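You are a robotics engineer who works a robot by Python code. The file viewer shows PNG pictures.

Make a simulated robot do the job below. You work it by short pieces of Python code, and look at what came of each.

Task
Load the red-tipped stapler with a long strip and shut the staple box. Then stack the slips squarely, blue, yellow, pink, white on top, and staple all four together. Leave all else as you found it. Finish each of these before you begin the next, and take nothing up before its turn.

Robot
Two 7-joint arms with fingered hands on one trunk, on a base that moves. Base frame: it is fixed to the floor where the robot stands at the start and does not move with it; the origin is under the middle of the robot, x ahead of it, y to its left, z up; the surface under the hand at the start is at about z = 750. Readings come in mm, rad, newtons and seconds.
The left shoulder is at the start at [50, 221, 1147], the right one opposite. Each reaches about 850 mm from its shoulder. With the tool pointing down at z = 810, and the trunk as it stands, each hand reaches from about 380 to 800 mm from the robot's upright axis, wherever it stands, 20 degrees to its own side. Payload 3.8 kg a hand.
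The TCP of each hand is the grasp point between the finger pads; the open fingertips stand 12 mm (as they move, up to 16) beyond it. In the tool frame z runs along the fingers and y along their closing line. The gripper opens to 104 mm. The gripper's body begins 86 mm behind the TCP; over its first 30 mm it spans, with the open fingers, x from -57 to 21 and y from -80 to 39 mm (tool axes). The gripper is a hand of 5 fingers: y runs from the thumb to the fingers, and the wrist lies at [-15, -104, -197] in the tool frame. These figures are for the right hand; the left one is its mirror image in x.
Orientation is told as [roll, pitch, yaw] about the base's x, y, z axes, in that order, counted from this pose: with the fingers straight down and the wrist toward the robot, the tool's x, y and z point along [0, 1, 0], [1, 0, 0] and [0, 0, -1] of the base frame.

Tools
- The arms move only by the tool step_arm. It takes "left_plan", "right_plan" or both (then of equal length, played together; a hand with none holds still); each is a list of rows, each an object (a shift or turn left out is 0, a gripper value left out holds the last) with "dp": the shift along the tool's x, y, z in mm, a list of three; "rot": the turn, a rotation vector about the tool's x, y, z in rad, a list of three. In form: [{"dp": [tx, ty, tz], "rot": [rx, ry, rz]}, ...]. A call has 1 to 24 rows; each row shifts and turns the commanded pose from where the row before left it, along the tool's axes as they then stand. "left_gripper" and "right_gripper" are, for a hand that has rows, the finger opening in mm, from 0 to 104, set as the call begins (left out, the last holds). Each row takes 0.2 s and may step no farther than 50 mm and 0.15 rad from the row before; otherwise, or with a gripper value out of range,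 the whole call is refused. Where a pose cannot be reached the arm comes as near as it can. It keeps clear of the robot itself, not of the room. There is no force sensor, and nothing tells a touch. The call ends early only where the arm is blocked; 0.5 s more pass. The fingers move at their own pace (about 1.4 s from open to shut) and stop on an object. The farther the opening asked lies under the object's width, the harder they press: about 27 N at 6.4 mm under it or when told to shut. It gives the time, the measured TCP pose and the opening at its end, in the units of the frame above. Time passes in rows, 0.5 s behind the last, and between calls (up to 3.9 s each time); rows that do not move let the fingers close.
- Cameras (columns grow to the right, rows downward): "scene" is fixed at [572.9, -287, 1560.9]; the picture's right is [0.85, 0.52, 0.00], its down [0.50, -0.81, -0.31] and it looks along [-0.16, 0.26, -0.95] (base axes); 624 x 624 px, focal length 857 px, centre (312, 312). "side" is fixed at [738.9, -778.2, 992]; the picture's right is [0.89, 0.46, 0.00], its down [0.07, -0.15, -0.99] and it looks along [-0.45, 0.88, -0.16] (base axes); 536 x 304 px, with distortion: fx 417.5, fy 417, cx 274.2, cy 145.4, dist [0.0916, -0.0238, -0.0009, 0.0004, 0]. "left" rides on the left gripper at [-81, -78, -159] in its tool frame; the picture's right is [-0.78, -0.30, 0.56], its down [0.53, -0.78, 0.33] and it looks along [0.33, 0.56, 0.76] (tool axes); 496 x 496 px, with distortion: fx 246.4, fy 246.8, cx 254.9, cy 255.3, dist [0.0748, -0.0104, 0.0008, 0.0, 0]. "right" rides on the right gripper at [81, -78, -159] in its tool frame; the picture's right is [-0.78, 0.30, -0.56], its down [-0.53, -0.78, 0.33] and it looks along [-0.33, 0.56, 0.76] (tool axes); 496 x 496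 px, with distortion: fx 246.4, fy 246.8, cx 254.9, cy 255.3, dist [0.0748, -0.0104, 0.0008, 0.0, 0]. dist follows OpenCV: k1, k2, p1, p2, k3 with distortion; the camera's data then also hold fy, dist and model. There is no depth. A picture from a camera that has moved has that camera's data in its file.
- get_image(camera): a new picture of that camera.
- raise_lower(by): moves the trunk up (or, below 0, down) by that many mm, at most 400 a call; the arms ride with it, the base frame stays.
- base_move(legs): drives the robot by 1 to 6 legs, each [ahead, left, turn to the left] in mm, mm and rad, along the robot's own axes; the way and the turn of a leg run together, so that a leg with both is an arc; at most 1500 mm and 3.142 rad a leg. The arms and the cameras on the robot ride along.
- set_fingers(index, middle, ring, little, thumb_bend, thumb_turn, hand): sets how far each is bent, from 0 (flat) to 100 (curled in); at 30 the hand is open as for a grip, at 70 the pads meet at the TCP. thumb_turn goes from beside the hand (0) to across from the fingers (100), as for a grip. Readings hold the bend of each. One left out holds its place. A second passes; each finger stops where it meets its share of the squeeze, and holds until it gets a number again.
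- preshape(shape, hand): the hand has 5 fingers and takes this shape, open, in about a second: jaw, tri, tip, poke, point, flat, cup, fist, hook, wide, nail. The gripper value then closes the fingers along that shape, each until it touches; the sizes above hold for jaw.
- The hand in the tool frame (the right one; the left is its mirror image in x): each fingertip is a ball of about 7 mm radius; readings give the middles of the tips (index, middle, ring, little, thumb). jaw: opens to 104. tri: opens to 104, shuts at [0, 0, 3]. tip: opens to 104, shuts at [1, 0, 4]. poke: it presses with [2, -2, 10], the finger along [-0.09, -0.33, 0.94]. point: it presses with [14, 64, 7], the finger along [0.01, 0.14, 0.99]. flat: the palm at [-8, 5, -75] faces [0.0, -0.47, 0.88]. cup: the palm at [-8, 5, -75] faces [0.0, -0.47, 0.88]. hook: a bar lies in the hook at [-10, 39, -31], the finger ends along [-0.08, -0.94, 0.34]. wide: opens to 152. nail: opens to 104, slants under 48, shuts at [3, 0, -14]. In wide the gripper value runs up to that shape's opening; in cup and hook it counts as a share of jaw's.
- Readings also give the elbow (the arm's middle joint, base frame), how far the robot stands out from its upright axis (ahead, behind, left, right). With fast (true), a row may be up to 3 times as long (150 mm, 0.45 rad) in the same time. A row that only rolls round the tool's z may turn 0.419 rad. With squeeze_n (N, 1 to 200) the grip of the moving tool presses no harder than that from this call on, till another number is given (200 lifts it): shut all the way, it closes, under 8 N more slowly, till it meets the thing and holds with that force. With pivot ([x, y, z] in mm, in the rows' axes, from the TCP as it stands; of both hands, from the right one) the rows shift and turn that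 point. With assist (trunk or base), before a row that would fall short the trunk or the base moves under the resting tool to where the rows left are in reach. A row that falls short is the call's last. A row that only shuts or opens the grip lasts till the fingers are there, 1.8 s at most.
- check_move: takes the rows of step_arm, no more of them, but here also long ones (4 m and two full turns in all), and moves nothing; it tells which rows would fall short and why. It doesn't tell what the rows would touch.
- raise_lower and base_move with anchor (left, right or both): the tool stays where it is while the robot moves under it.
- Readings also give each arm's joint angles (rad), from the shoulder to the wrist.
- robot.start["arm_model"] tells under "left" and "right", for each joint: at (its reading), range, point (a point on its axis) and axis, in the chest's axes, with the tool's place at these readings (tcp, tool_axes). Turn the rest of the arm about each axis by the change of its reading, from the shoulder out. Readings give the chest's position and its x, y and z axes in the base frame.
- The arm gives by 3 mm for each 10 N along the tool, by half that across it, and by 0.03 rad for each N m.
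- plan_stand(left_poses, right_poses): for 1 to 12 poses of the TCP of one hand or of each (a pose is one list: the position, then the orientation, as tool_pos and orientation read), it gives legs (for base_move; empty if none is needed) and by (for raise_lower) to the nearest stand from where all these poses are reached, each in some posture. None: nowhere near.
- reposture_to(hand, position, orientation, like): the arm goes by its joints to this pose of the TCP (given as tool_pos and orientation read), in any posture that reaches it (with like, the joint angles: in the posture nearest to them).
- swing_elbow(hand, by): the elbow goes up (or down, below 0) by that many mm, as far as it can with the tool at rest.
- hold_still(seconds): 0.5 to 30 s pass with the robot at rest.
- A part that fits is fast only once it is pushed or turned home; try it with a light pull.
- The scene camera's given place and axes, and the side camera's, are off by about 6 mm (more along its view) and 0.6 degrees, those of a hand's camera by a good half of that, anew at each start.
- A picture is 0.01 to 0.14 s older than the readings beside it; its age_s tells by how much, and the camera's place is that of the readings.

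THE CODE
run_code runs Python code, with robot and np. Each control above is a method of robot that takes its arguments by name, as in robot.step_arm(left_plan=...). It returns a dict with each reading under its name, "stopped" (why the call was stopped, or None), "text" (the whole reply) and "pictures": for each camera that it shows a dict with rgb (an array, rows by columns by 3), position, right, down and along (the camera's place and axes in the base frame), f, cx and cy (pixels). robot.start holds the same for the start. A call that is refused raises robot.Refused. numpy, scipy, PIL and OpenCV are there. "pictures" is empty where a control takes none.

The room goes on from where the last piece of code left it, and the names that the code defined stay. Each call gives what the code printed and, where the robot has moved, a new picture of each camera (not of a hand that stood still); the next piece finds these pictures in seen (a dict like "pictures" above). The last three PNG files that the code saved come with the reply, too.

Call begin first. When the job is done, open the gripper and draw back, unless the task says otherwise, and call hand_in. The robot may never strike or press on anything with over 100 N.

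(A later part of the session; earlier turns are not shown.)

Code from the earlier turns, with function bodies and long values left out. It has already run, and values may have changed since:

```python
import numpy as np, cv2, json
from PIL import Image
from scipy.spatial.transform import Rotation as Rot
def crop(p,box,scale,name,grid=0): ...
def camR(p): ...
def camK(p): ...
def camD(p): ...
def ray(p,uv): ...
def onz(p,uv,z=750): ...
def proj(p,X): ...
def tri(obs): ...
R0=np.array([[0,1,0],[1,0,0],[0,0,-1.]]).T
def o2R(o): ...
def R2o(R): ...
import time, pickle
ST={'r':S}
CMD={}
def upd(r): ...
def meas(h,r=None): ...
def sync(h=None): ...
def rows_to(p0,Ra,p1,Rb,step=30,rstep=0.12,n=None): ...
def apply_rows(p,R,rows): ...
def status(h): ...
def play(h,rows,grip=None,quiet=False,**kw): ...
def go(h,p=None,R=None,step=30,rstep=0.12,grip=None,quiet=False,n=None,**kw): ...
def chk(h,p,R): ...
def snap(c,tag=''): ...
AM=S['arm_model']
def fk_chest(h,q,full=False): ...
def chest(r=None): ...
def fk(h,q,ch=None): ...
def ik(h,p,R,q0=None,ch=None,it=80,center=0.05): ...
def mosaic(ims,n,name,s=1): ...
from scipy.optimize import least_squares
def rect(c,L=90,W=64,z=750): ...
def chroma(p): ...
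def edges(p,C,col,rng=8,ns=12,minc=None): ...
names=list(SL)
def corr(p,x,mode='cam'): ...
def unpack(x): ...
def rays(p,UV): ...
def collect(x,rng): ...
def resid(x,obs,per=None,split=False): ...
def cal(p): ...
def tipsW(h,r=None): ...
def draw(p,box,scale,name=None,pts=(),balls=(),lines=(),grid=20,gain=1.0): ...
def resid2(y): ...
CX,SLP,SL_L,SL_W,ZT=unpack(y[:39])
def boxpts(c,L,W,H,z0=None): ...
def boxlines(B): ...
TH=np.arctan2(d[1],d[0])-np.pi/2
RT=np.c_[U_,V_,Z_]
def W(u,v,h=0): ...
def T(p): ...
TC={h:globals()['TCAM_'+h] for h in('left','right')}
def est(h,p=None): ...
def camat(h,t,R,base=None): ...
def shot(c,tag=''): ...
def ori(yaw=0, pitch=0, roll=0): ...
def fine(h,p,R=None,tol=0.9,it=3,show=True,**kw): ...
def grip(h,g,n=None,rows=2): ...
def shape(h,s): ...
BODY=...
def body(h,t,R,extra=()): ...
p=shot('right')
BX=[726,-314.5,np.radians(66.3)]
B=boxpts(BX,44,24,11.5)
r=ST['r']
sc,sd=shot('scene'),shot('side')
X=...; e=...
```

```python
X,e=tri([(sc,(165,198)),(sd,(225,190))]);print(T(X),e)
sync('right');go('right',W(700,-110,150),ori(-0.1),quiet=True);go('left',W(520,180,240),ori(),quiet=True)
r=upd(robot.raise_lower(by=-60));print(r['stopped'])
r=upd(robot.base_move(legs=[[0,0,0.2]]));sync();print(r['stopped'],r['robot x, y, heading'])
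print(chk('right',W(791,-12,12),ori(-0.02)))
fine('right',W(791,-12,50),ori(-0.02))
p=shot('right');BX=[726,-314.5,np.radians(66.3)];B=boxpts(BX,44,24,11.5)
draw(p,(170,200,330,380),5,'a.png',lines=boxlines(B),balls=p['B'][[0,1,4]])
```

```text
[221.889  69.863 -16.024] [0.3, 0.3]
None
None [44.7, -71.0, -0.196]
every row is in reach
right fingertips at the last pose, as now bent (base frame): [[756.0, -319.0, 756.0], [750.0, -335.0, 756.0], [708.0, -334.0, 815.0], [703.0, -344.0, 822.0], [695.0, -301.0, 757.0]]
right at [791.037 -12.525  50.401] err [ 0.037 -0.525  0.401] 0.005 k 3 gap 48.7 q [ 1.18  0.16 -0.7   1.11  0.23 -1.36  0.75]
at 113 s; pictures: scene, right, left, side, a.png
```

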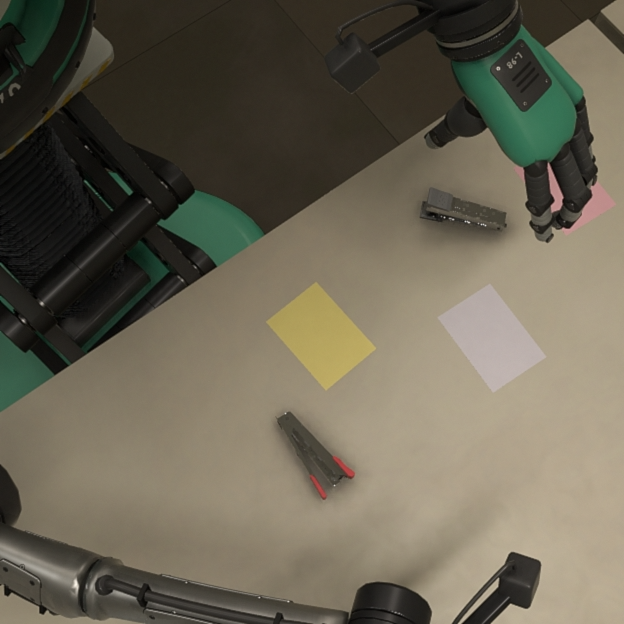

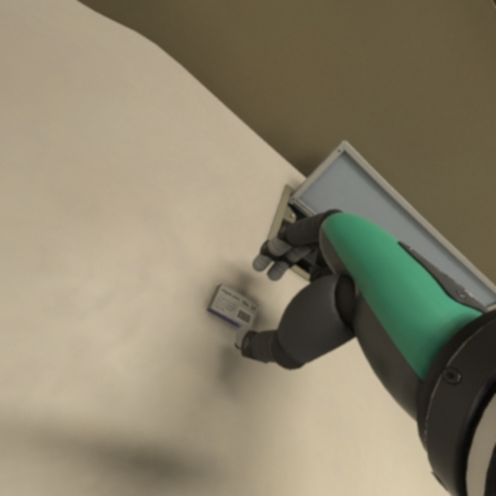

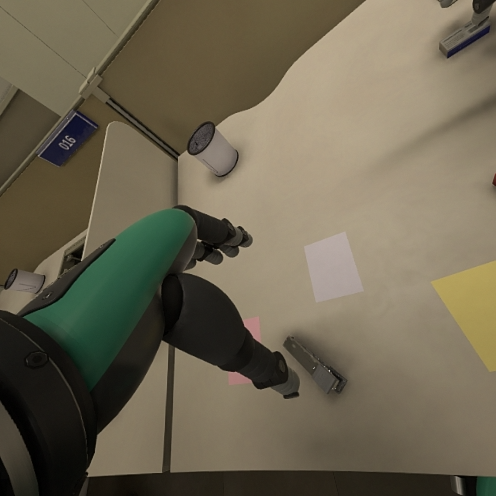

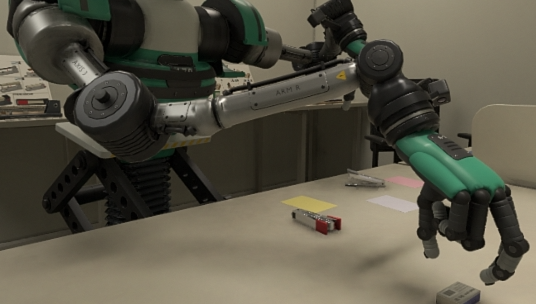

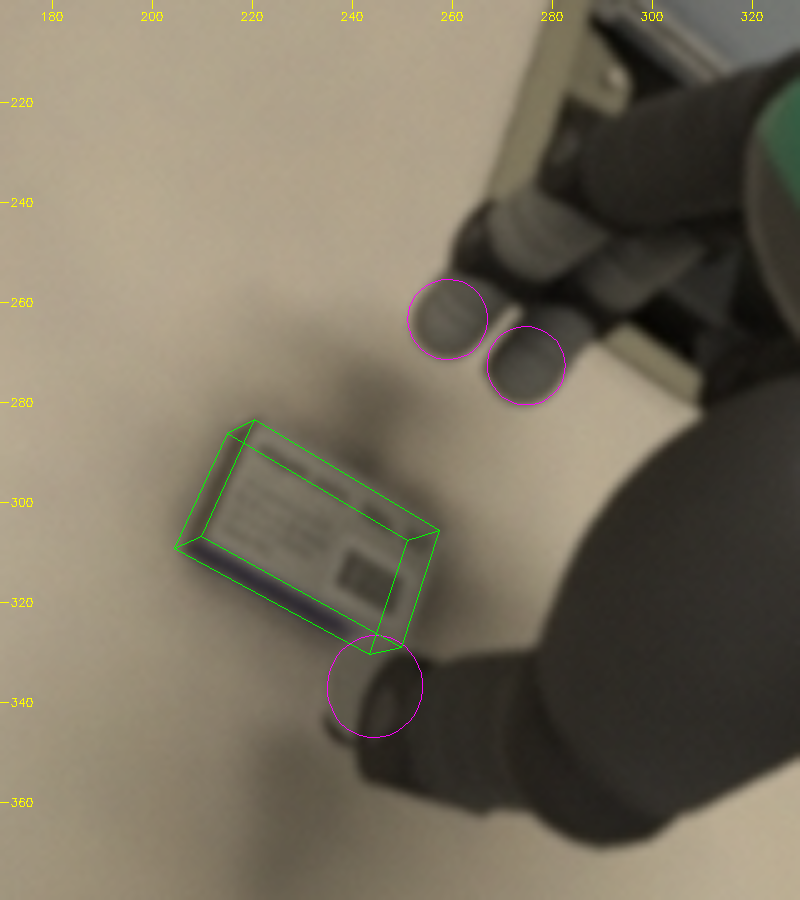

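```python
print('elbow',T(np.array(ST['r']['right_elbow'])))
r=upd(robot.swing_elbow(hand='right',by=80));print('elbow',T(np.array(ST['r']['right_elbow'])))
fine('right',W(791.5,-12,25),ori(-0.02),tol=1.2)
fine('right',W(791.5,-12,12.5),ori(-0.02),step=6,tol=1.2,it=1)
p=shot('right');sd=shot('side')
a=draw(sd,(400,200,536,304),5,lines=boxlines(B),balls=p['B'][[0,1,4]],gain=1.4)
grip('right',0,6,rows=6)
p=shot('right');sd=shot('side')
b=draw(sd,(400,200,536,304),5,lines=boxlines(B),balls=p['B'][[0,1,4]],gain=1.4)
mosaic([a,b],2,'a.png')
draw(p,(190,260,310,380),6,'b.png',lines=boxlines(B),balls=p['B'][[0,1,4]],gain=1.4)
```

```text
elbow [ 436.856 -229.989  183.173]
elbow [ 468.518 -270.008  262.073]
right at [791.209 -12.21   25.663] err [-0.291 -0.21   0.663] 0.005 k 1 gap 48.7 q [ 1.48  0.34 -1.37  1.08  0.72 -1.16  1.07]
right at [791.664 -11.691  13.162] err [0.164 0.309 0.662] 0.004 k 1 gap 47.5 q [ 1.46  0.33 -1.38  1.06  0.7  -1.13  1.08]
right gap 19.0 tips [[9.4, 15.1, 4.1], [-9.3, 13.7, 3.5], [-24.3, -7.7, -54.8], [-36.5, -8.5, -61.4], [-0.7, -23.5, 2.7]] bend [64.0, 65.0, 95.0, 96.0, 59.0, 100.0]
at 119 s; pictures: scene, right, side, a.png, b.png
```

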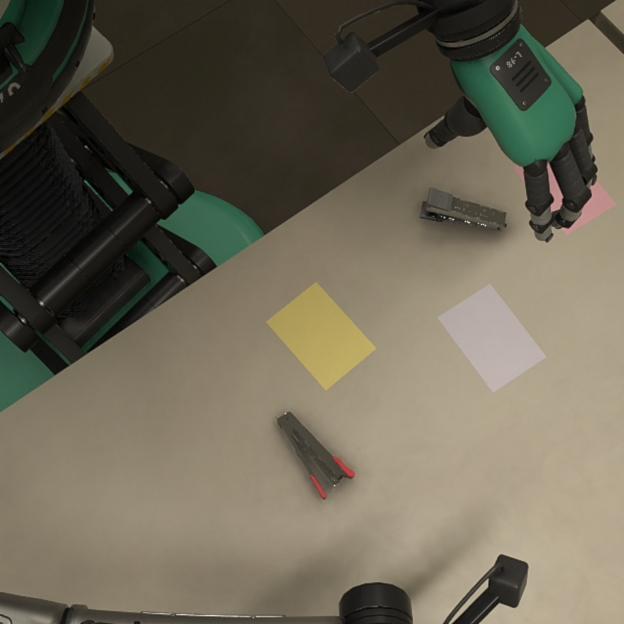

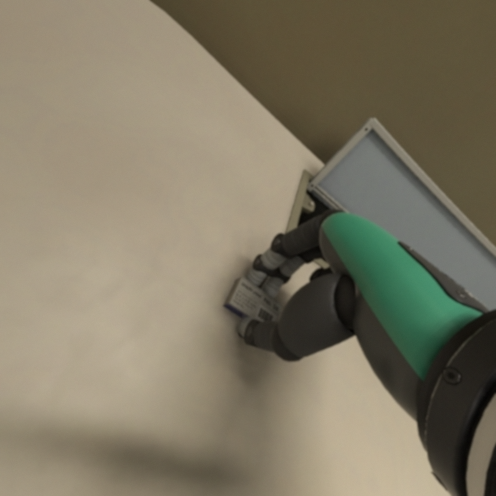

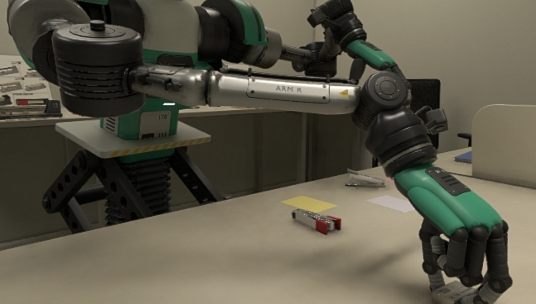

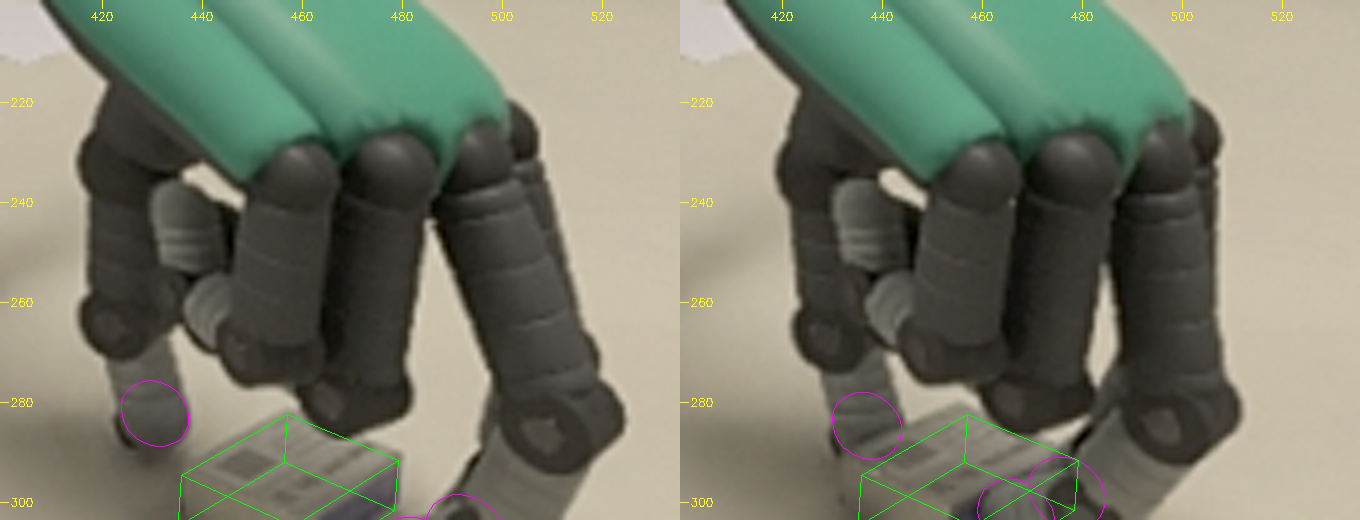

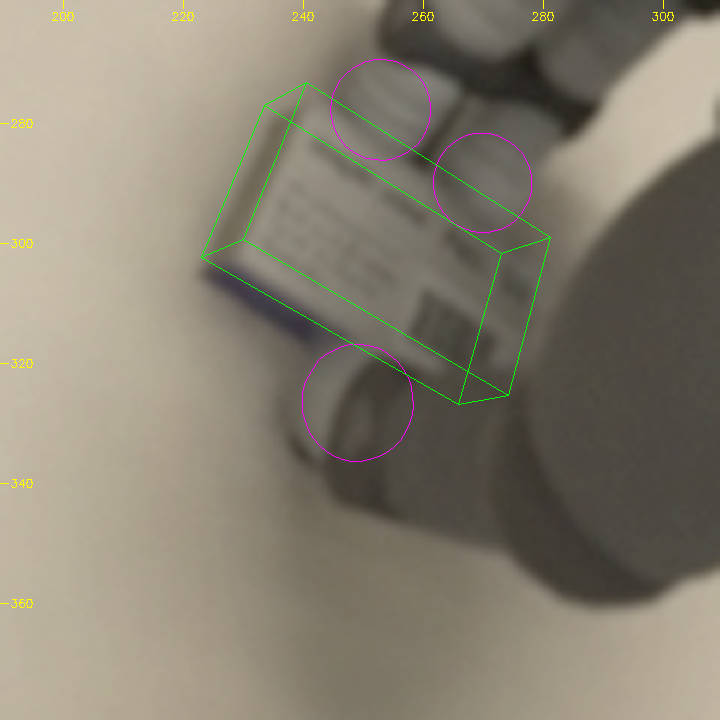

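```python
go('right',W(791.5,-12,50),step=8)
p=shot('right');print(p['tips'])
draw(p,(190,260,310,380),6,'b.png',balls=p['B'][[0,1,4]],gain=1.4)
go('right',W(650,-130,150),ori(),step=20)
print(ST['r']['right_fingertips'])
```

```text
right t 120.9 pos [ 725.7 -314.5  798.2] ori [ 0.     0.003 -0.414] err [-0.719  0.034 -0.327] [ 0.001  0.003 -0.001] gap 17.2 q [ 1.52  0.36 -1.37  1.11  0.74 -1.19  1.06] stop None
[[  8.7  14.2   4.1]
 [ -8.9  12.8   3.7]
 [-24.5  -4.9 -65.2]
 [-36.8  -5.5 -69.6]
 [  0.2 -21.6   3.3]]
right t 123.6 pos [ 551.3 -369.9  897.4] ori [ 0.004 -0.002 -0.395] err [ 0.808 -0.632 -1.127] [ 0.003 -0.003 -0.002] gap 16.9 q [ 1.55  0.99 -1.26  2.03  0.9  -1.49  1.2 ] stop None
[[8.7, 14.2, 4.1], [-8.6, 13.4, 3.9], [-25.8, -5.1, -65.9], [-36.5, -5.0, -71.0], [0.0, -22.1, 2.4]]
at 124 s; pictures: scene, right, side, b.png
```

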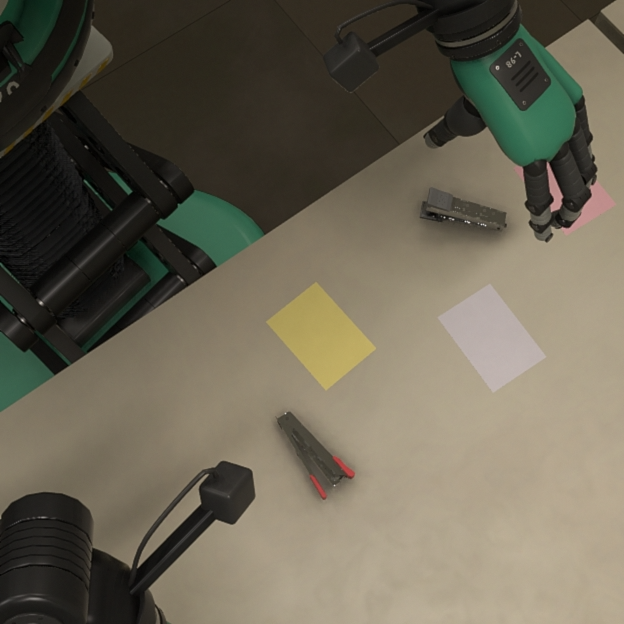

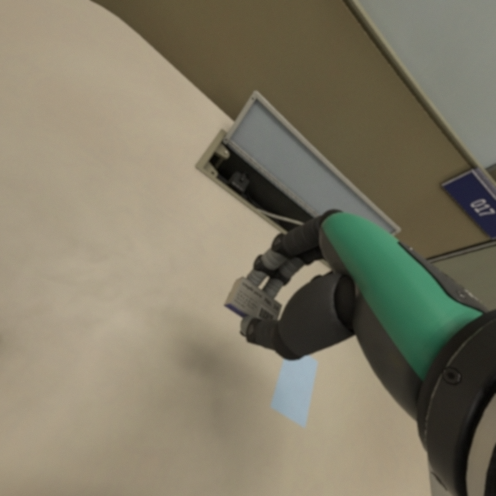

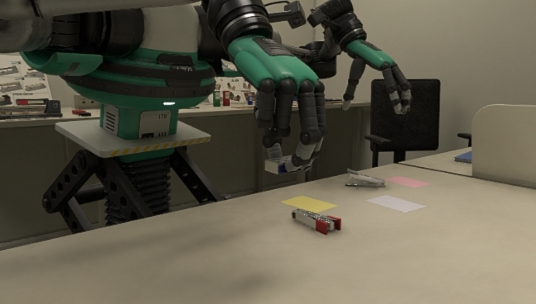

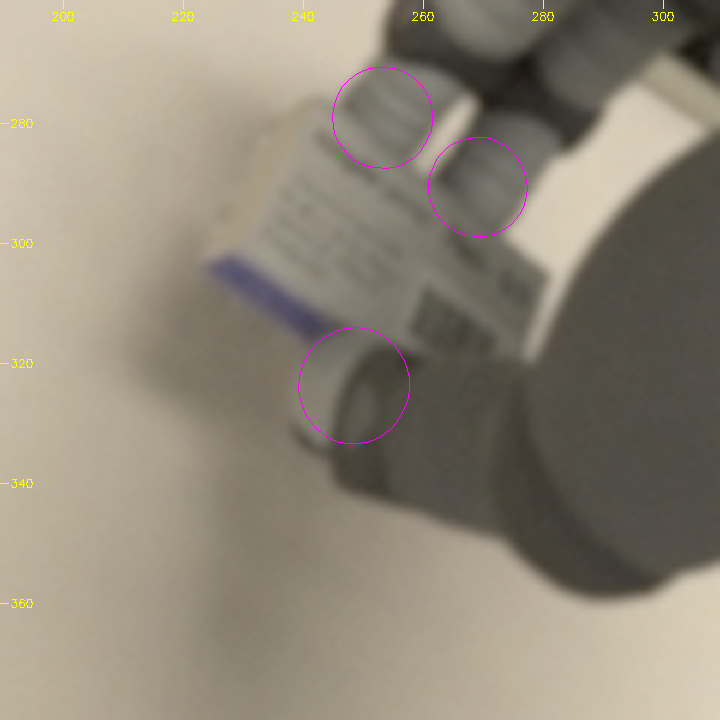

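```python
r=upd(robot.base_move(legs=[[0,0,TH-ST['r']['robot x, y, heading'][2]]]));sync();print(r['stopped'],r['robot x, y, heading'])
FING=np.array([[0,0,-2,14],[0,22,-20,14],[0,35,-45,16],[-15,30,-45,18],[-35,25,-45,20],[0,-25,-20,14],[0,-40,-55,20]],float)
FOPEN=np.array([[0,60,0,16],[-25,60,0,18],[-10,60,-35,22],[-40,50,-30,18],[0,-60,0,12],[0,-60,-40,16]],float)
def spheres(h,q,ch=None,fing=FING):
    t,R,pts=fk(h,q,ch);c,r=body(h,t,R,fing)
    el,wr,sh=pts[3],pts[5],pts[1]
    A=[el]+[el+(wr-el)*s for s in(.25,.5,.75)]+[sh+(el-sh)*.6]
    return np.r_[c,A],np.r_[r,[62,45,38,38,55]],t,R
def curq(h): return np.array(ST['r'][h+'_joint angles'],float)
def other(h): return 'left' if h=='right' else 'right'
def clear(h,q,oq=None,fing=FING,ofing=FING):
    c,r,t,R=spheres(h,q,fing=fing);oc,orr,_,_=spheres(other(h),curq(other(h)) if oq is None else oq,fing=ofing)
    return (np.linalg.norm(c[:,None]-oc[None],axis=2)-r[:,None]-orr[None]).min(),(c[:,2]-r-ZT).min()
def plan_view(h,target,dirn,dist,oq=None,hmin=25,cmin=20,tries=12,fing=FING,ofing=FING,wdir=1.0,seed=0,extra=None):
    ch=chest();v=cal(TC[h]);cp,cR=v['position'],camR(v);rg=np.array(AM[h]['range']);q0=curq(h)
    oc,orr,_,_=spheres(other(h),curq(other(h)) if oq is None else oq,ch,ofing)
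    if extra is not None: oc=np.r_[oc,extra[:,:3]];orr=np.r_[orr,extra[:,3]]
    dirn=np.array(dirn,float)/np.linalg.norm(dirn);sg=1 if h=='left' else -1
    tc=ch[0]
    def f(q,ret=False):
        c,r,t,R=spheres(h,q,ch,fing);cam=t+R@cp;d=(R@cR).T@(target-cam);dz=max(d[2],0.2*np.linalg.norm(d));a,b=sg*d[0]/dz,d[1]/dz
        D=(np.linalg.norm(c[:,None]-oc[None],axis=2)-r[:,None]-orr[None]).min(1)
        tr=np.linalg.norm((c-tc)[:,:2],axis=1)-r-190
        w=cam-target;dd=np.linalg.norm(w)
        if ret: return t,R,dd,np.arccos(w@dirn/dd),(a,b),D.min(),(c[:,2]-r-ZT).min()
        return np.r_[(w/dd-dirn)*8*wdir,(dd-dist)/20,max(a-.68,0)*30,max(.25-a+min(0,b+.1)*-1.5,0)*30,max(abs(b)-.68,0)*30,max(0.3*dd-d[2],0)/5,
            np.maximum(cmin-D,0)/3,np.maximum(hmin-(c[:,2]-r-ZT),0)/3,np.maximum(-tr[:-1],0)/5,(q-q0)*0.25]
    rng=np.random.default_rng(seed);best=None
    for k in range(tries):
        qs=np.clip(q0+(rng.normal(size=7)*0.5 if k else 0),rg[:,0]+.16,rg[:,1]-.16)
        s=least_squares(f,qs,bounds=(rg[:,0]+.15,rg[:,1]-.15),max_nfev=40)
        if best is None or s.cost<best.cost: best=s
    o=f(best.x,True);print('view cost',round(best.cost,2),'tcp',T(o[0]),'ori',R2o(RT.T@o[1]),'dist %.0f ang %.2f'%(o[2],o[3]),'ab',np.round(o[4],2),'clear %.0f h %.0f'%o[5:],'q',best.x.round(2))
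    return o[0],o[1],best.x
def sim_path(h,wps,oq=None,fing=FING,ofing=FING,q0=None,start=None,show=True):
    p0,Ra=start or CMD[h];q=curq(h) if q0 is None else q0;out=[]
    for p1,Rb in wps:
        rv=Rot.from_matrix(Ra.T@Rb).as_rotvec();n=max(2,int(max(np.linalg.norm(p1-p0)/25,np.linalg.norm(rv)/0.12)))
        res=[]
        for s in np.linspace(0,1,n+1)[1:]:
            q,e,er,mg=ik(h,p0+(p1-p0)*s,Ra@Rot.from_rotvec(rv*s).as_matrix(),q,it=20,center=0.01)
            res.append((e,er,mg)+clear(h,q,oq,fing,ofing))
        res=np.array(res)
        if show: print('  leg: ikerr %.1f %.3f margin %.2f clear %.0f h %.0f'%(res[:,0].max(),res[:,1].max(),res[:,2].min(),res[:,3].min(),res[:,4].min()),q.round(2))
        p0,Ra=p1,Rb;out.append(res)
    return q,np.concatenate(out)
shape('left','tip');grip('left',30)
status('left');status('right')
Rr=ori(0.8,-1.1);pr=W(600,-80,200)
qr,_=sim_path('right',[(pr,Rr)])
print(chk('right',pr,Rr))
t0=time.time()
tl,Rl,ql=plan_view('left',pr,Rr@np.array([0.75,0,0.65]),90,oq=qr,tries=6)
print(time.time()-t0)
sim_path('left',[(tl,Rl)],oq=qr)
print(chk('left',tl,Rl))
```

```text
None [43.2, -73.7, -0.387]
left gap 28.7 tips [[-0.5, 22.5, 3.3], [8.7, -3.5, -47.1], [25.0, -7.2, -55.1], [36.1, -7.6, -62.2], [0.6, -22.9, 2.7]] bend [58.0, 93.0, 95.0, 96.0, 59.0, 100.0]
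left t 127.8 pos [549.1 -30.8 929.8] ori [-0.002  0.    -0.389] err [-0.3  0.   0.2] [-0.     0.002 -0.   ] gap 28.7 q [ 1.02  1.31 -0.61  2.41  1.07 -1.49  0.97] stop None
right t 127.8 pos [ 483.6 -461.7  898.4] ori [ 0.003  0.001 -0.592] err [ 0.2 -0.2 -0.1] [0.003 0.002 0.001] gap 16.9 q [ 1.55  0.98 -1.26  2.03  0.9  -1.49  1.2 ] stop None
  leg: ikerr 0.0 0.000 margin 0.18 clear 180 h 93 [ 0.55  0.89 -0.65  2.17 -0.59 -0.08  1.5 ]
every row is in reach
right fingertips at the last pose, as now bent (base frame): [[529.0, -293.0, 959.0], [536.0, -310.0, 958.0], [478.0, -353.0, 974.0], [478.0, -365.0, 977.0], [517.0, -308.0, 928.0]]
view cost 0.11 tcp [ 586.411 -180.94   122.791] ori [-2.07   0.737 -0.345] dist 90 ang 0.00 ab [0.68 0.24] clear 20 h 35 q [ 0.69  0.42 -0.91  1.73  1.4  -0.34  1.66]
0.9778592586517334
  leg: ikerr 0.0 0.000 margin 0.14 clear 15 h 16 [ 0.59  0.34 -0.77  1.73  1.34 -0.45  1.6 ]
every row is in reach
left fingertips at the last pose, as now bent (base frame): [[482.0, -407.0, 858.0], [480.0, -349.0, 852.0], [468.0, -340.0, 840.0], [461.0, -333.0, 831.0], [458.0, -383.0, 888.0]]
at 128 s; pictures: scene, right, left, side
```

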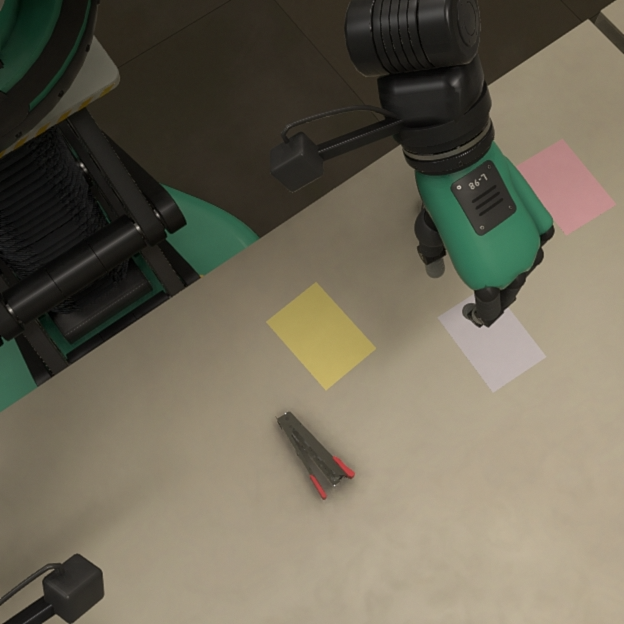

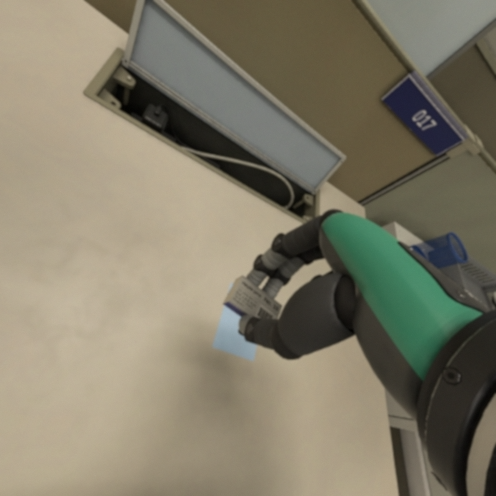

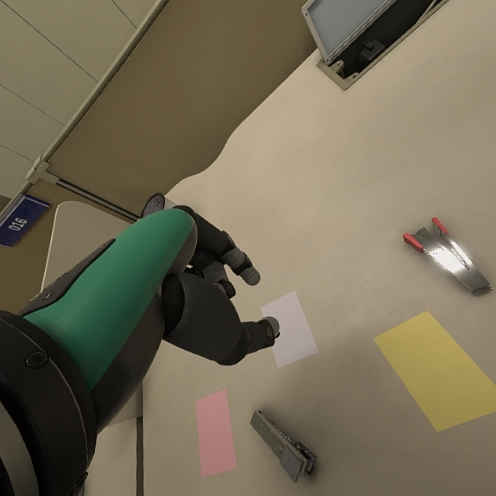

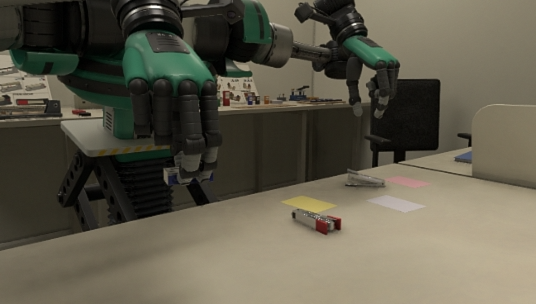

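```python
r=upd(robot.raise_lower(by=60));sync()
Rr=ori(0.7,-1.3);pr=W(620,-90,220)
qr,_=sim_path('right',[(pr,Rr)])
go('right',pr,Rr,step=20,rstep=0.1)
tl,Rl,ql=plan_view('left',pr,Rr@np.array([0.7,0.35,0.6]),100,hmin=90,cmin=40,tries=8)
q,res=sim_path('left',[(tl,Rl)]);t=chk('left',tl,Rl);print(t)
if res[:,3].min()>25 and res[:,4].min()>60 and t.startswith('every'):
    go('left',tl,Rl,step=20,rstep=0.1)
    p=shot('left');uv=proj(p,pr);draw(p,(uv[0]-100,uv[1]-100,uv[0]+100,uv[1]+100),5,'a.png',gain=1.3)
```

```text
leg: ikerr 0.0 0.000 margin 0.29 clear 184 h 63 [ 0.18  0.34 -0.31  1.88 -0.7   0.32  1.14]
right t 132.8 pos [ 537.7 -319.6  969.7] ori [-0.006 -1.303  0.309] err [-0.42   1.223  1.173] [-0.001 -0.003 -0.003] gap 17.8 q [ 0.18  0.36 -0.32  1.89 -0.68  0.3   1.12] stop None
view cost 0.15 tcp [ 499.732 -100.957  153.845] ori [-1.841  1.067 -0.892] dist 105 ang 0.04 ab [ 0.68 -0.39] clear 40 h 90 q [ 0.78  0.44 -0.77  1.48  1.81 -1.36  1.27]
  leg: ikerr 0.0 0.000 margin 0.24 clear 40 h 90 [ 0.84  0.49 -0.87  1.48  1.9  -1.3   1.25]
every row is in reach
left fingertips at the last pose, as now bent (base frame): [[422.0, -297.0, 885.0], [458.0, -254.0, 898.0], [456.0, -236.0, 891.0], [456.0, -224.0, 886.0], [416.0, -276.0, 924.0]]
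left t 136.9 pos [ 423.3 -285.5  903.6] ori [-1.828  1.07  -1.276] err [ 0.459 -0.667  1.228] [ 0.005 -0.005 -0.002] gap 29.9 q [ 0.66  0.28 -0.53  1.48  1.6  -1.54  1.3 ] stop None
at 137 s; pictures: scene, right, left, side, a.png
```

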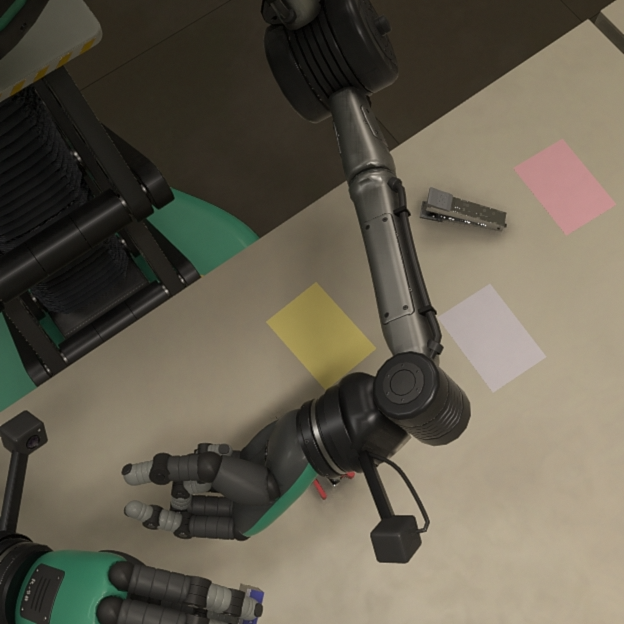

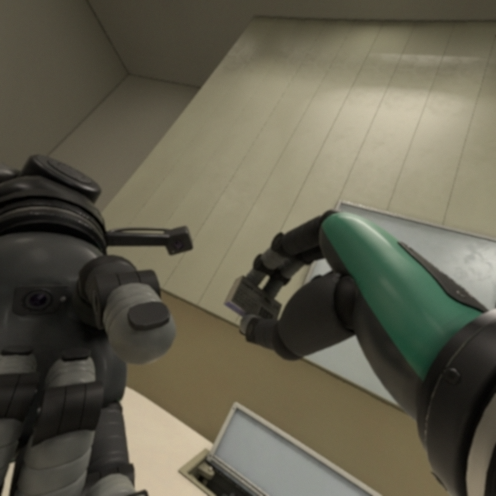

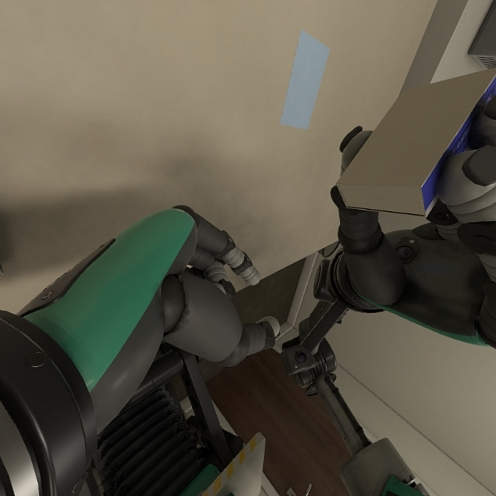

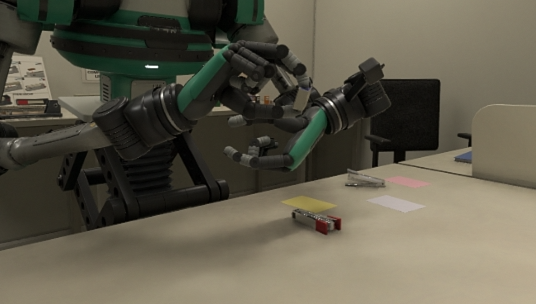

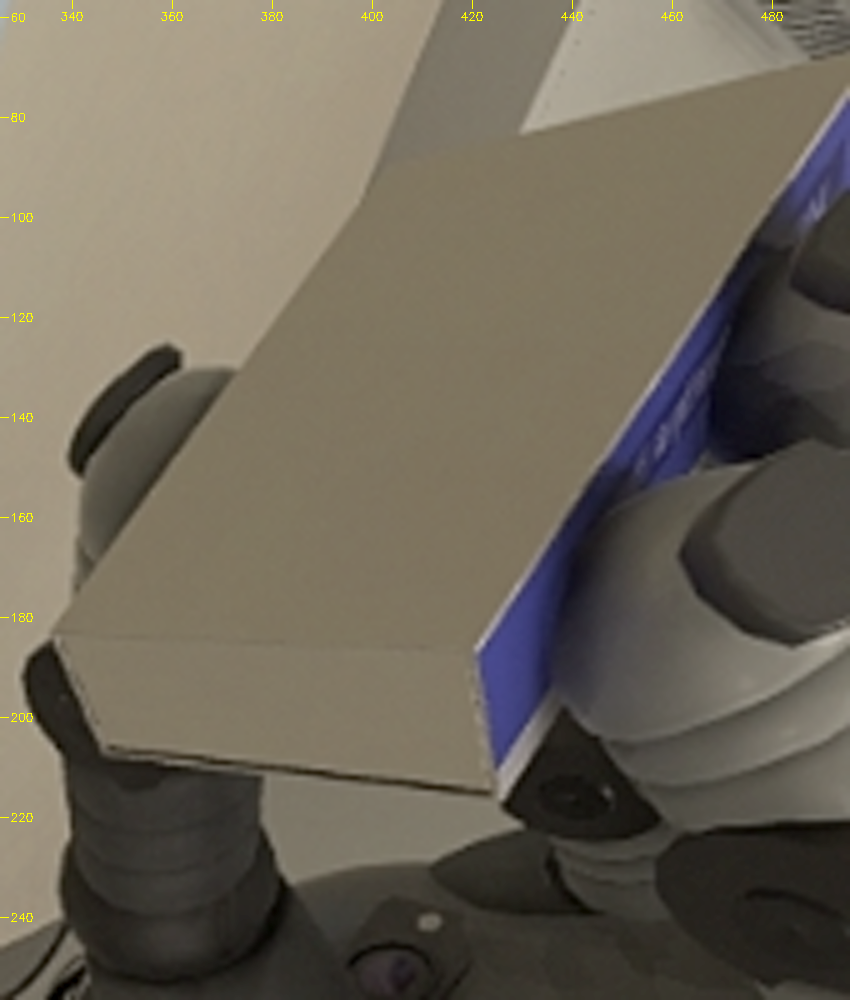

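```python
pl=p;prr=shot('right');tR,RR=prr['est']
def bxc(d): 
    L,Wd,H=d
    return {(i,j,k):np.array([i*L/2,j*Wd/2,k*H/2]) for i in(-1,1) for j in(-1,1) for k in(-1,1)}
def fitpose(obsl,t0,R0_,model,d0=(),dsig=1.0,prior=None):
    def f(x):
        R=R0_@Rot.from_rotvec(x[3:6]).as_matrix();M=model(x[6:]) if len(d0) else model
        rs=[(proj(p,t0+x[:3]+R@M[k])-uv)*w for p,k,uv,w in obsl]
        return np.r_[np.ravel(rs),(x[6:]-d0)/dsig,x[:6]/(np.r_[[50]*3,[1]*3] if prior is None else prior)]
    s=least_squares(f,np.r_[np.zeros(6),d0]);x=s.x
    print('res',s.fun[:2*len(obsl)].round(1),'dims',x[6:])
    return t0+x[:3],R0_@Rot.from_rotvec(x[3:6]).as_matrix(),x[6:]
ob=[(pl,(1,-1,1),(336,183.5),1),(pl,(1,1,1),(420.5,186.5),1),(pl,(1,-1,-1),(346,207),1),(pl,(1,1,-1),(425,216),1),(pl,(-1,-1,1),(403,88),0.5),
    (prr,(1,-1,1),(224,304),.7),(prr,(1,-1,-1),(230.5,300),.7),(prr,(1,1,-1),(242,276),.7),(prr,(-1,1,-1),(281,305),.7)]
tb,Rb,dims=fitpose(ob,tR+RR@np.array([0,-4,7]),RR,bxc,(44,24,11.5),1.0)
print(RR.T@(tb-tR),Rot.from_matrix(RR.T@Rb).as_rotvec())
def boxL(t,R,d):
    M=bxc(d);o=[(-1,-1),(1,-1),(1,1),(-1,1)]
    return boxlines(np.array([t+R@M[i,j,k] for k in(-1,1) for i,j in o]))
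a=draw(pl,(316,50,496,250),4,lines=boxL(tb,Rb,dims),balls=prr['B'][[0,1,4]],gain=1.3)
b=draw(prr,(200,250,300,350),8,lines=boxL(tb,Rb,dims),balls=prr['B'][[0,1,4]],gain=1.6)
mosaic([a,b],2,'a.png')
sc=shot('scene');c,r_,_,_=spheres('left',curq('left'));c2,r2,_,_=spheres('right',curq('right'))
im=draw(sc,(0,200,520,624),2,grid=0,gain=1.5)
for X,rr in zip(np.r_[c,c2],np.r_[r_,r2]):
    u=proj(sc,X);cv2.circle(im,(int(u[0]*2),int((u[1]-200)*2)),int(2*rr*857/((X-sc['position'])@sc['along'])),(255,0,255),1)
Image.fromarray(im).save('b.png')
```

```text
res [ 0.2 -0.1 -0.3  0.2  0.7 -0.3  0.2  0.  -0.1  0.3 -1.5  0.1 -0.8  0.9  0.1 -0.5  0.2  0.4] dims [44.023 24.4   11.516]
[ 0.34  -5.275  5.641] [0.015 0.024 0.083]
at 137 s; pictures: a.png, b.png
```

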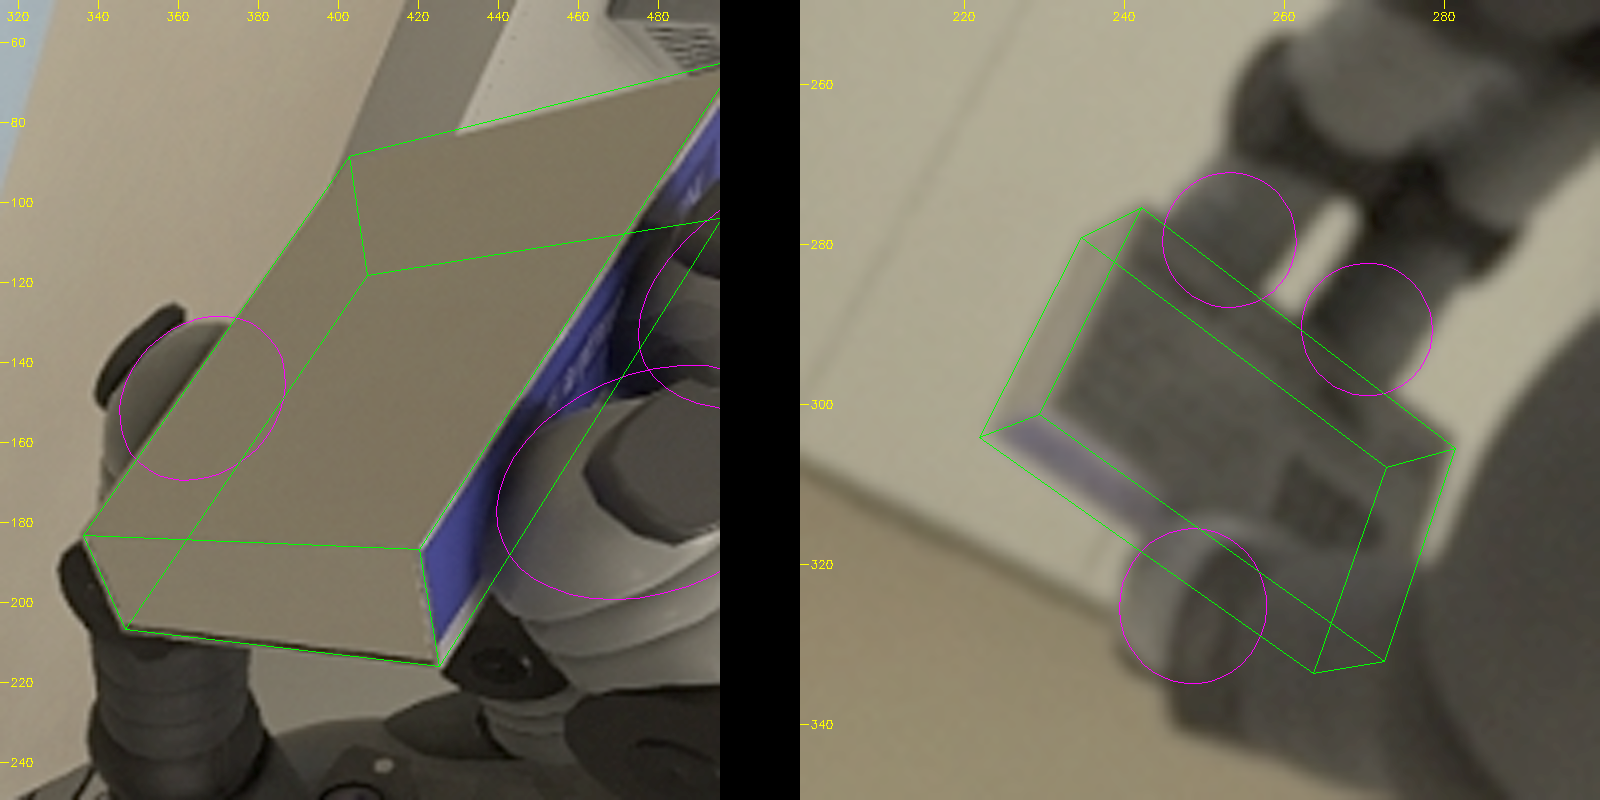

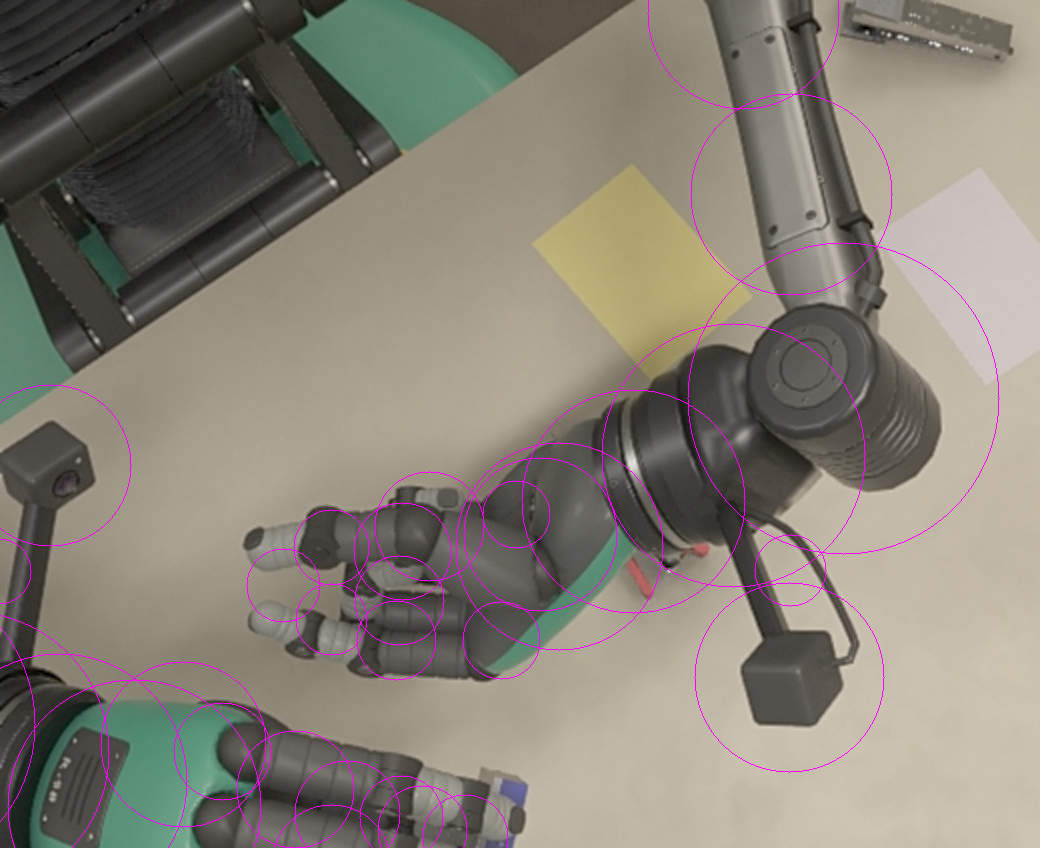

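```python
BIH=(RR.T@(tb-tR),RR.T@Rb)
sim_path('left',[(W(520,150,220),ori(-0.4))])
go('left',W(520,150,220),ori(-0.4),step=20,rstep=0.1)
r=shape('left','poke');print(r['left_fingertips'],r['left_bend'])
def align(a,b):
    a=np.array(a,float)/np.linalg.norm(a);b=np.array(b,float)/np.linalg.norm(b);c=np.cross(a,b)
    return Rot.from_rotvec(c/max(np.linalg.norm(c),1e-9)*np.arctan2(np.linalg.norm(c),a@b)).as_matrix()
def poke_pose(tb,Rb,gap,tipc,spin=0,fd=(0.09,-0.33,0.94)):
    Rl=Rb@np.array([[0,0,1],[0,1,0],[-1,0,0.]]).T@Rot.from_rotvec([0,0,spin]).as_matrix()@align(fd,[0,0,1])
    return tb+Rb[:,0]*(22+7+gap)-Rl@tipc,Rl
tipc=np.array(r['left_fingertips'][0])
for yaw in(0,0.3,0.6):
  for roll in(0.4,0.7):
    Rr=ori(yaw,0,roll);pr=W(620,-60,140)
    qr,e,er,mg=ik('right',pr,Rr)
    tl,Rl=poke_pose(pr+Rr@BIH[0],Rr@BIH[1],0,tipc)
    ql,e2,er2,mg2=ik('left',tl,Rl)
    print(yaw,roll,'R',round(e,1),round(mg,2),qr.round(2),'L',round(e2,1),round(mg2,2),ql.round(2),np.round(clear('left',ql,qr)),np.round(clear('right',qr,ql)))
```

```text
leg: ikerr 0.0 0.000 margin 0.23 clear 48 h 98 [ 1.12  1.29 -0.89  2.29  1.19 -1.2   0.57]
left t 141.1 pos [535.9 -62.4 970.1] ori [ 0.003  0.001 -0.793] err [-1.874 -1.577  1.573] [ 0.003 -0.001  0.   ] gap 29.9 q [ 0.7   1.06 -0.4   2.29  1.07 -1.44  0.46] stop None
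[[-1.8, 4.8, 3.7], [9.2, -3.2, -44.6], [25.4, -6.9, -52.3], [38.7, -9.8, -54.5], [-10.4, 0.4, -38.3]] [69.0, 92.0, 93.0, 92.0, 100.0, 96.0]
0 0.4 R 0.0 0.66 [ 1.02  0.6  -1.02  1.85  0.66 -1.18  1.2 ] L 0.0 0.59 [ 0.26  0.47 -0.45  1.92  0.67 -0.44  1.13] [ 8. 78.] [  8. 128.]
0 0.7 R 0.0 0.65 [ 0.78  0.63 -0.8   1.86  0.76 -0.93  1.12] L 0.0 0.5 [ 0.37  0.49 -0.51  2.02  0.42 -0.75  1.21] [ 8. 87.] [  8. 128.]
0.3 0.4 R 0.0 0.77 [ 1.07  0.63 -1.02  1.74  0.97 -1.04  0.78] L 0.0 0.47 [ 0.06  0.18 -0.4   2.05 -0.08 -0.54  1.53] [ 8. 48.] [  8. 128.]
0.3 0.7 R 0.0 0.84 [ 0.89  0.63 -0.83  1.68  1.22 -0.9   0.61] L 0.0 0.4 [ 0.23  0.27 -0.53  2.11 -0.15 -0.93  1.5 ] [ 8. 57.] [  8. 128.]
0.6 0.4 R 0.0 0.93 [ 1.09  0.57 -0.97  1.58  1.27 -1.06  0.3 ] L 0.0 0.45 [ 0.    0.05 -0.54  2.04 -0.8  -0.72  2.04] [ 8. 46.] [  8. 128.]
0.6 0.7 R 0.0 0.28 [ 1.94  0.55 -2.29  1.43 -0.08  0.49  2.58] L 0.0 0.43 [ 0.19  0.09 -0.64  2.08 -0.64 -1.13  1.76] [ 8. 48.] [  8. 128.]
at 143 s; pictures: scene, left, side
```

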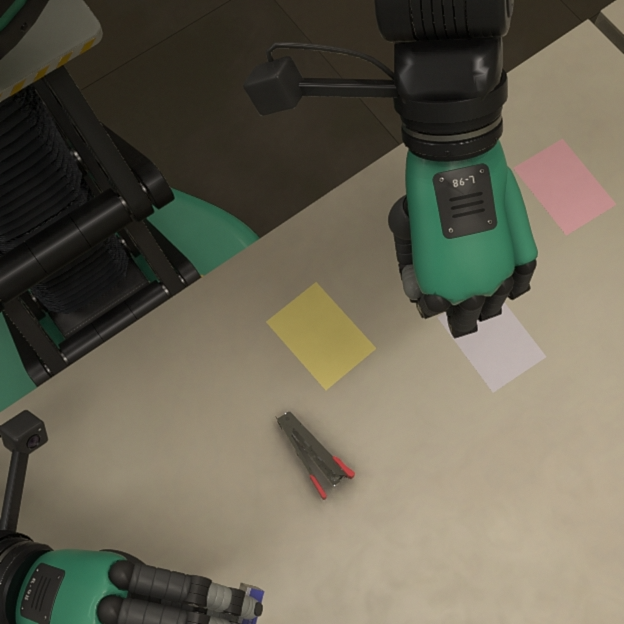

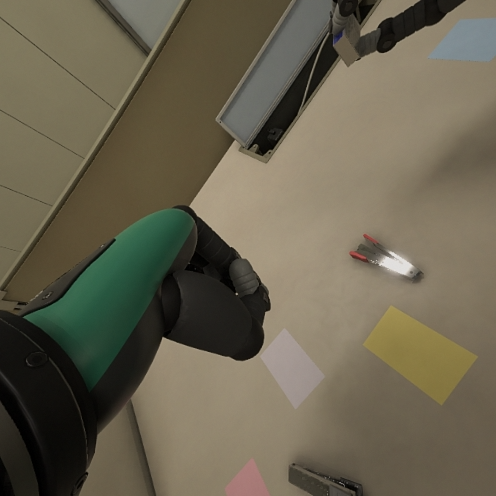

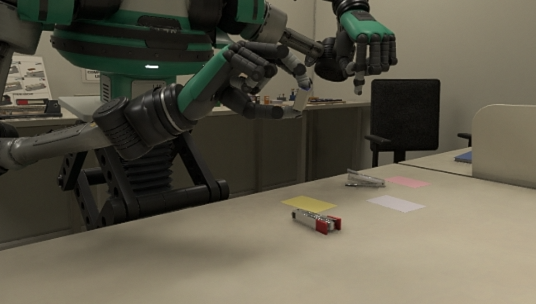

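```python
r=upd(robot.set_fingers(thumb_bend=35,hand='left'));print(r['left_fingertips'],r['left_bend'])
tipc=np.array(r['left_fingertips'][0])
Rr=ori(0.0,0,0.55);pr=W(600,-50,130)
go('left',W(560,200,200),ori(-0.2,0,-0.5),quiet=True)
sim_path('right',[(pr,Rr)])
fine('right',pr,Rr,step=20,rstep=0.1)
prr=shot('right');tR,RR=prr['est'];tb,Rb=tR+RR@BIH[0],RR@BIH[1]
tl,Rl=poke_pose(tb,Rb,25,tipc);tl0,_=poke_pose(tb,Rb,90,tipc)
q,res=sim_path('left',[(tl0,Rl),(tl,Rl)])
assert res[:,3].min()>15
go('left',tl0,Rl,step=20,rstep=0.1,quiet=True);fine('left',tl,Rl,step=12)
def both(name='a.png',box=True,half=55,sc=7,c=None,lines=None,gain=1.4):
    global pl,prr
    pl,prr=shot('left'),shot('right');ims=[]
    for p in(pl,prr):
        uv=proj(p,c if c is not None else tb);uv=np.clip(uv,half,496-half)
        ims.append(draw(p,(uv[0]-half,uv[1]-half,uv[0]+half,uv[1]+half),sc,lines=lines if lines is not None else (boxL(tb,Rb,dims) if box else ()),balls=np.r_[pl['B'][[0,4]],prr['B'][[0,4]]] if box else (),gain=gain))
    mosaic(ims,2,name)
both(c=tb+Rb[:,0]*25)
print(Rb.T@(pl['B'][0]-tb))
```

```text
[[-1.7, 3.5, 4.1], [9.7, -4.3, -46.1], [25.1, -7.2, -54.2], [37.2, -7.8, -61.6], [-2.8, -31.3, 1.2]] [70.0, 93.0, 95.0, 96.0, 50.0, 99.0]
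  leg: ikerr 0.0 0.000 margin 0.43 clear 238 h 74 [ 0.84  0.61 -0.9   1.92  0.63 -1.07  1.21]
right at [600.735 -49.73  129.471] err [ 0.735  0.27  -0.529] 0.003 k 3 gap 16.8 q [ 0.95  0.68 -1.03  1.92  0.67 -1.01  1.29]
  leg: ikerr 0.0 0.000 margin 0.42 clear 97 h 107 [ 0.2   0.66 -0.23  2.09  0.86 -0.64  1.02]
  leg: ikerr 0.0 0.000 margin 0.44 clear 33 h 81 [ 0.19  0.5  -0.35  2.05  0.64 -0.61  1.06]
left at [592.822   2.403 153.912] err [-2.544  0.232 -0.154] 0.007 k 3 gap 41.2 q [ 0.17  0.45 -0.31  2.06  0.64 -0.65  1.  ]
[53.903 -2.536  0.308]
at 157 s; pictures: scene, right, left, side, a.png
```

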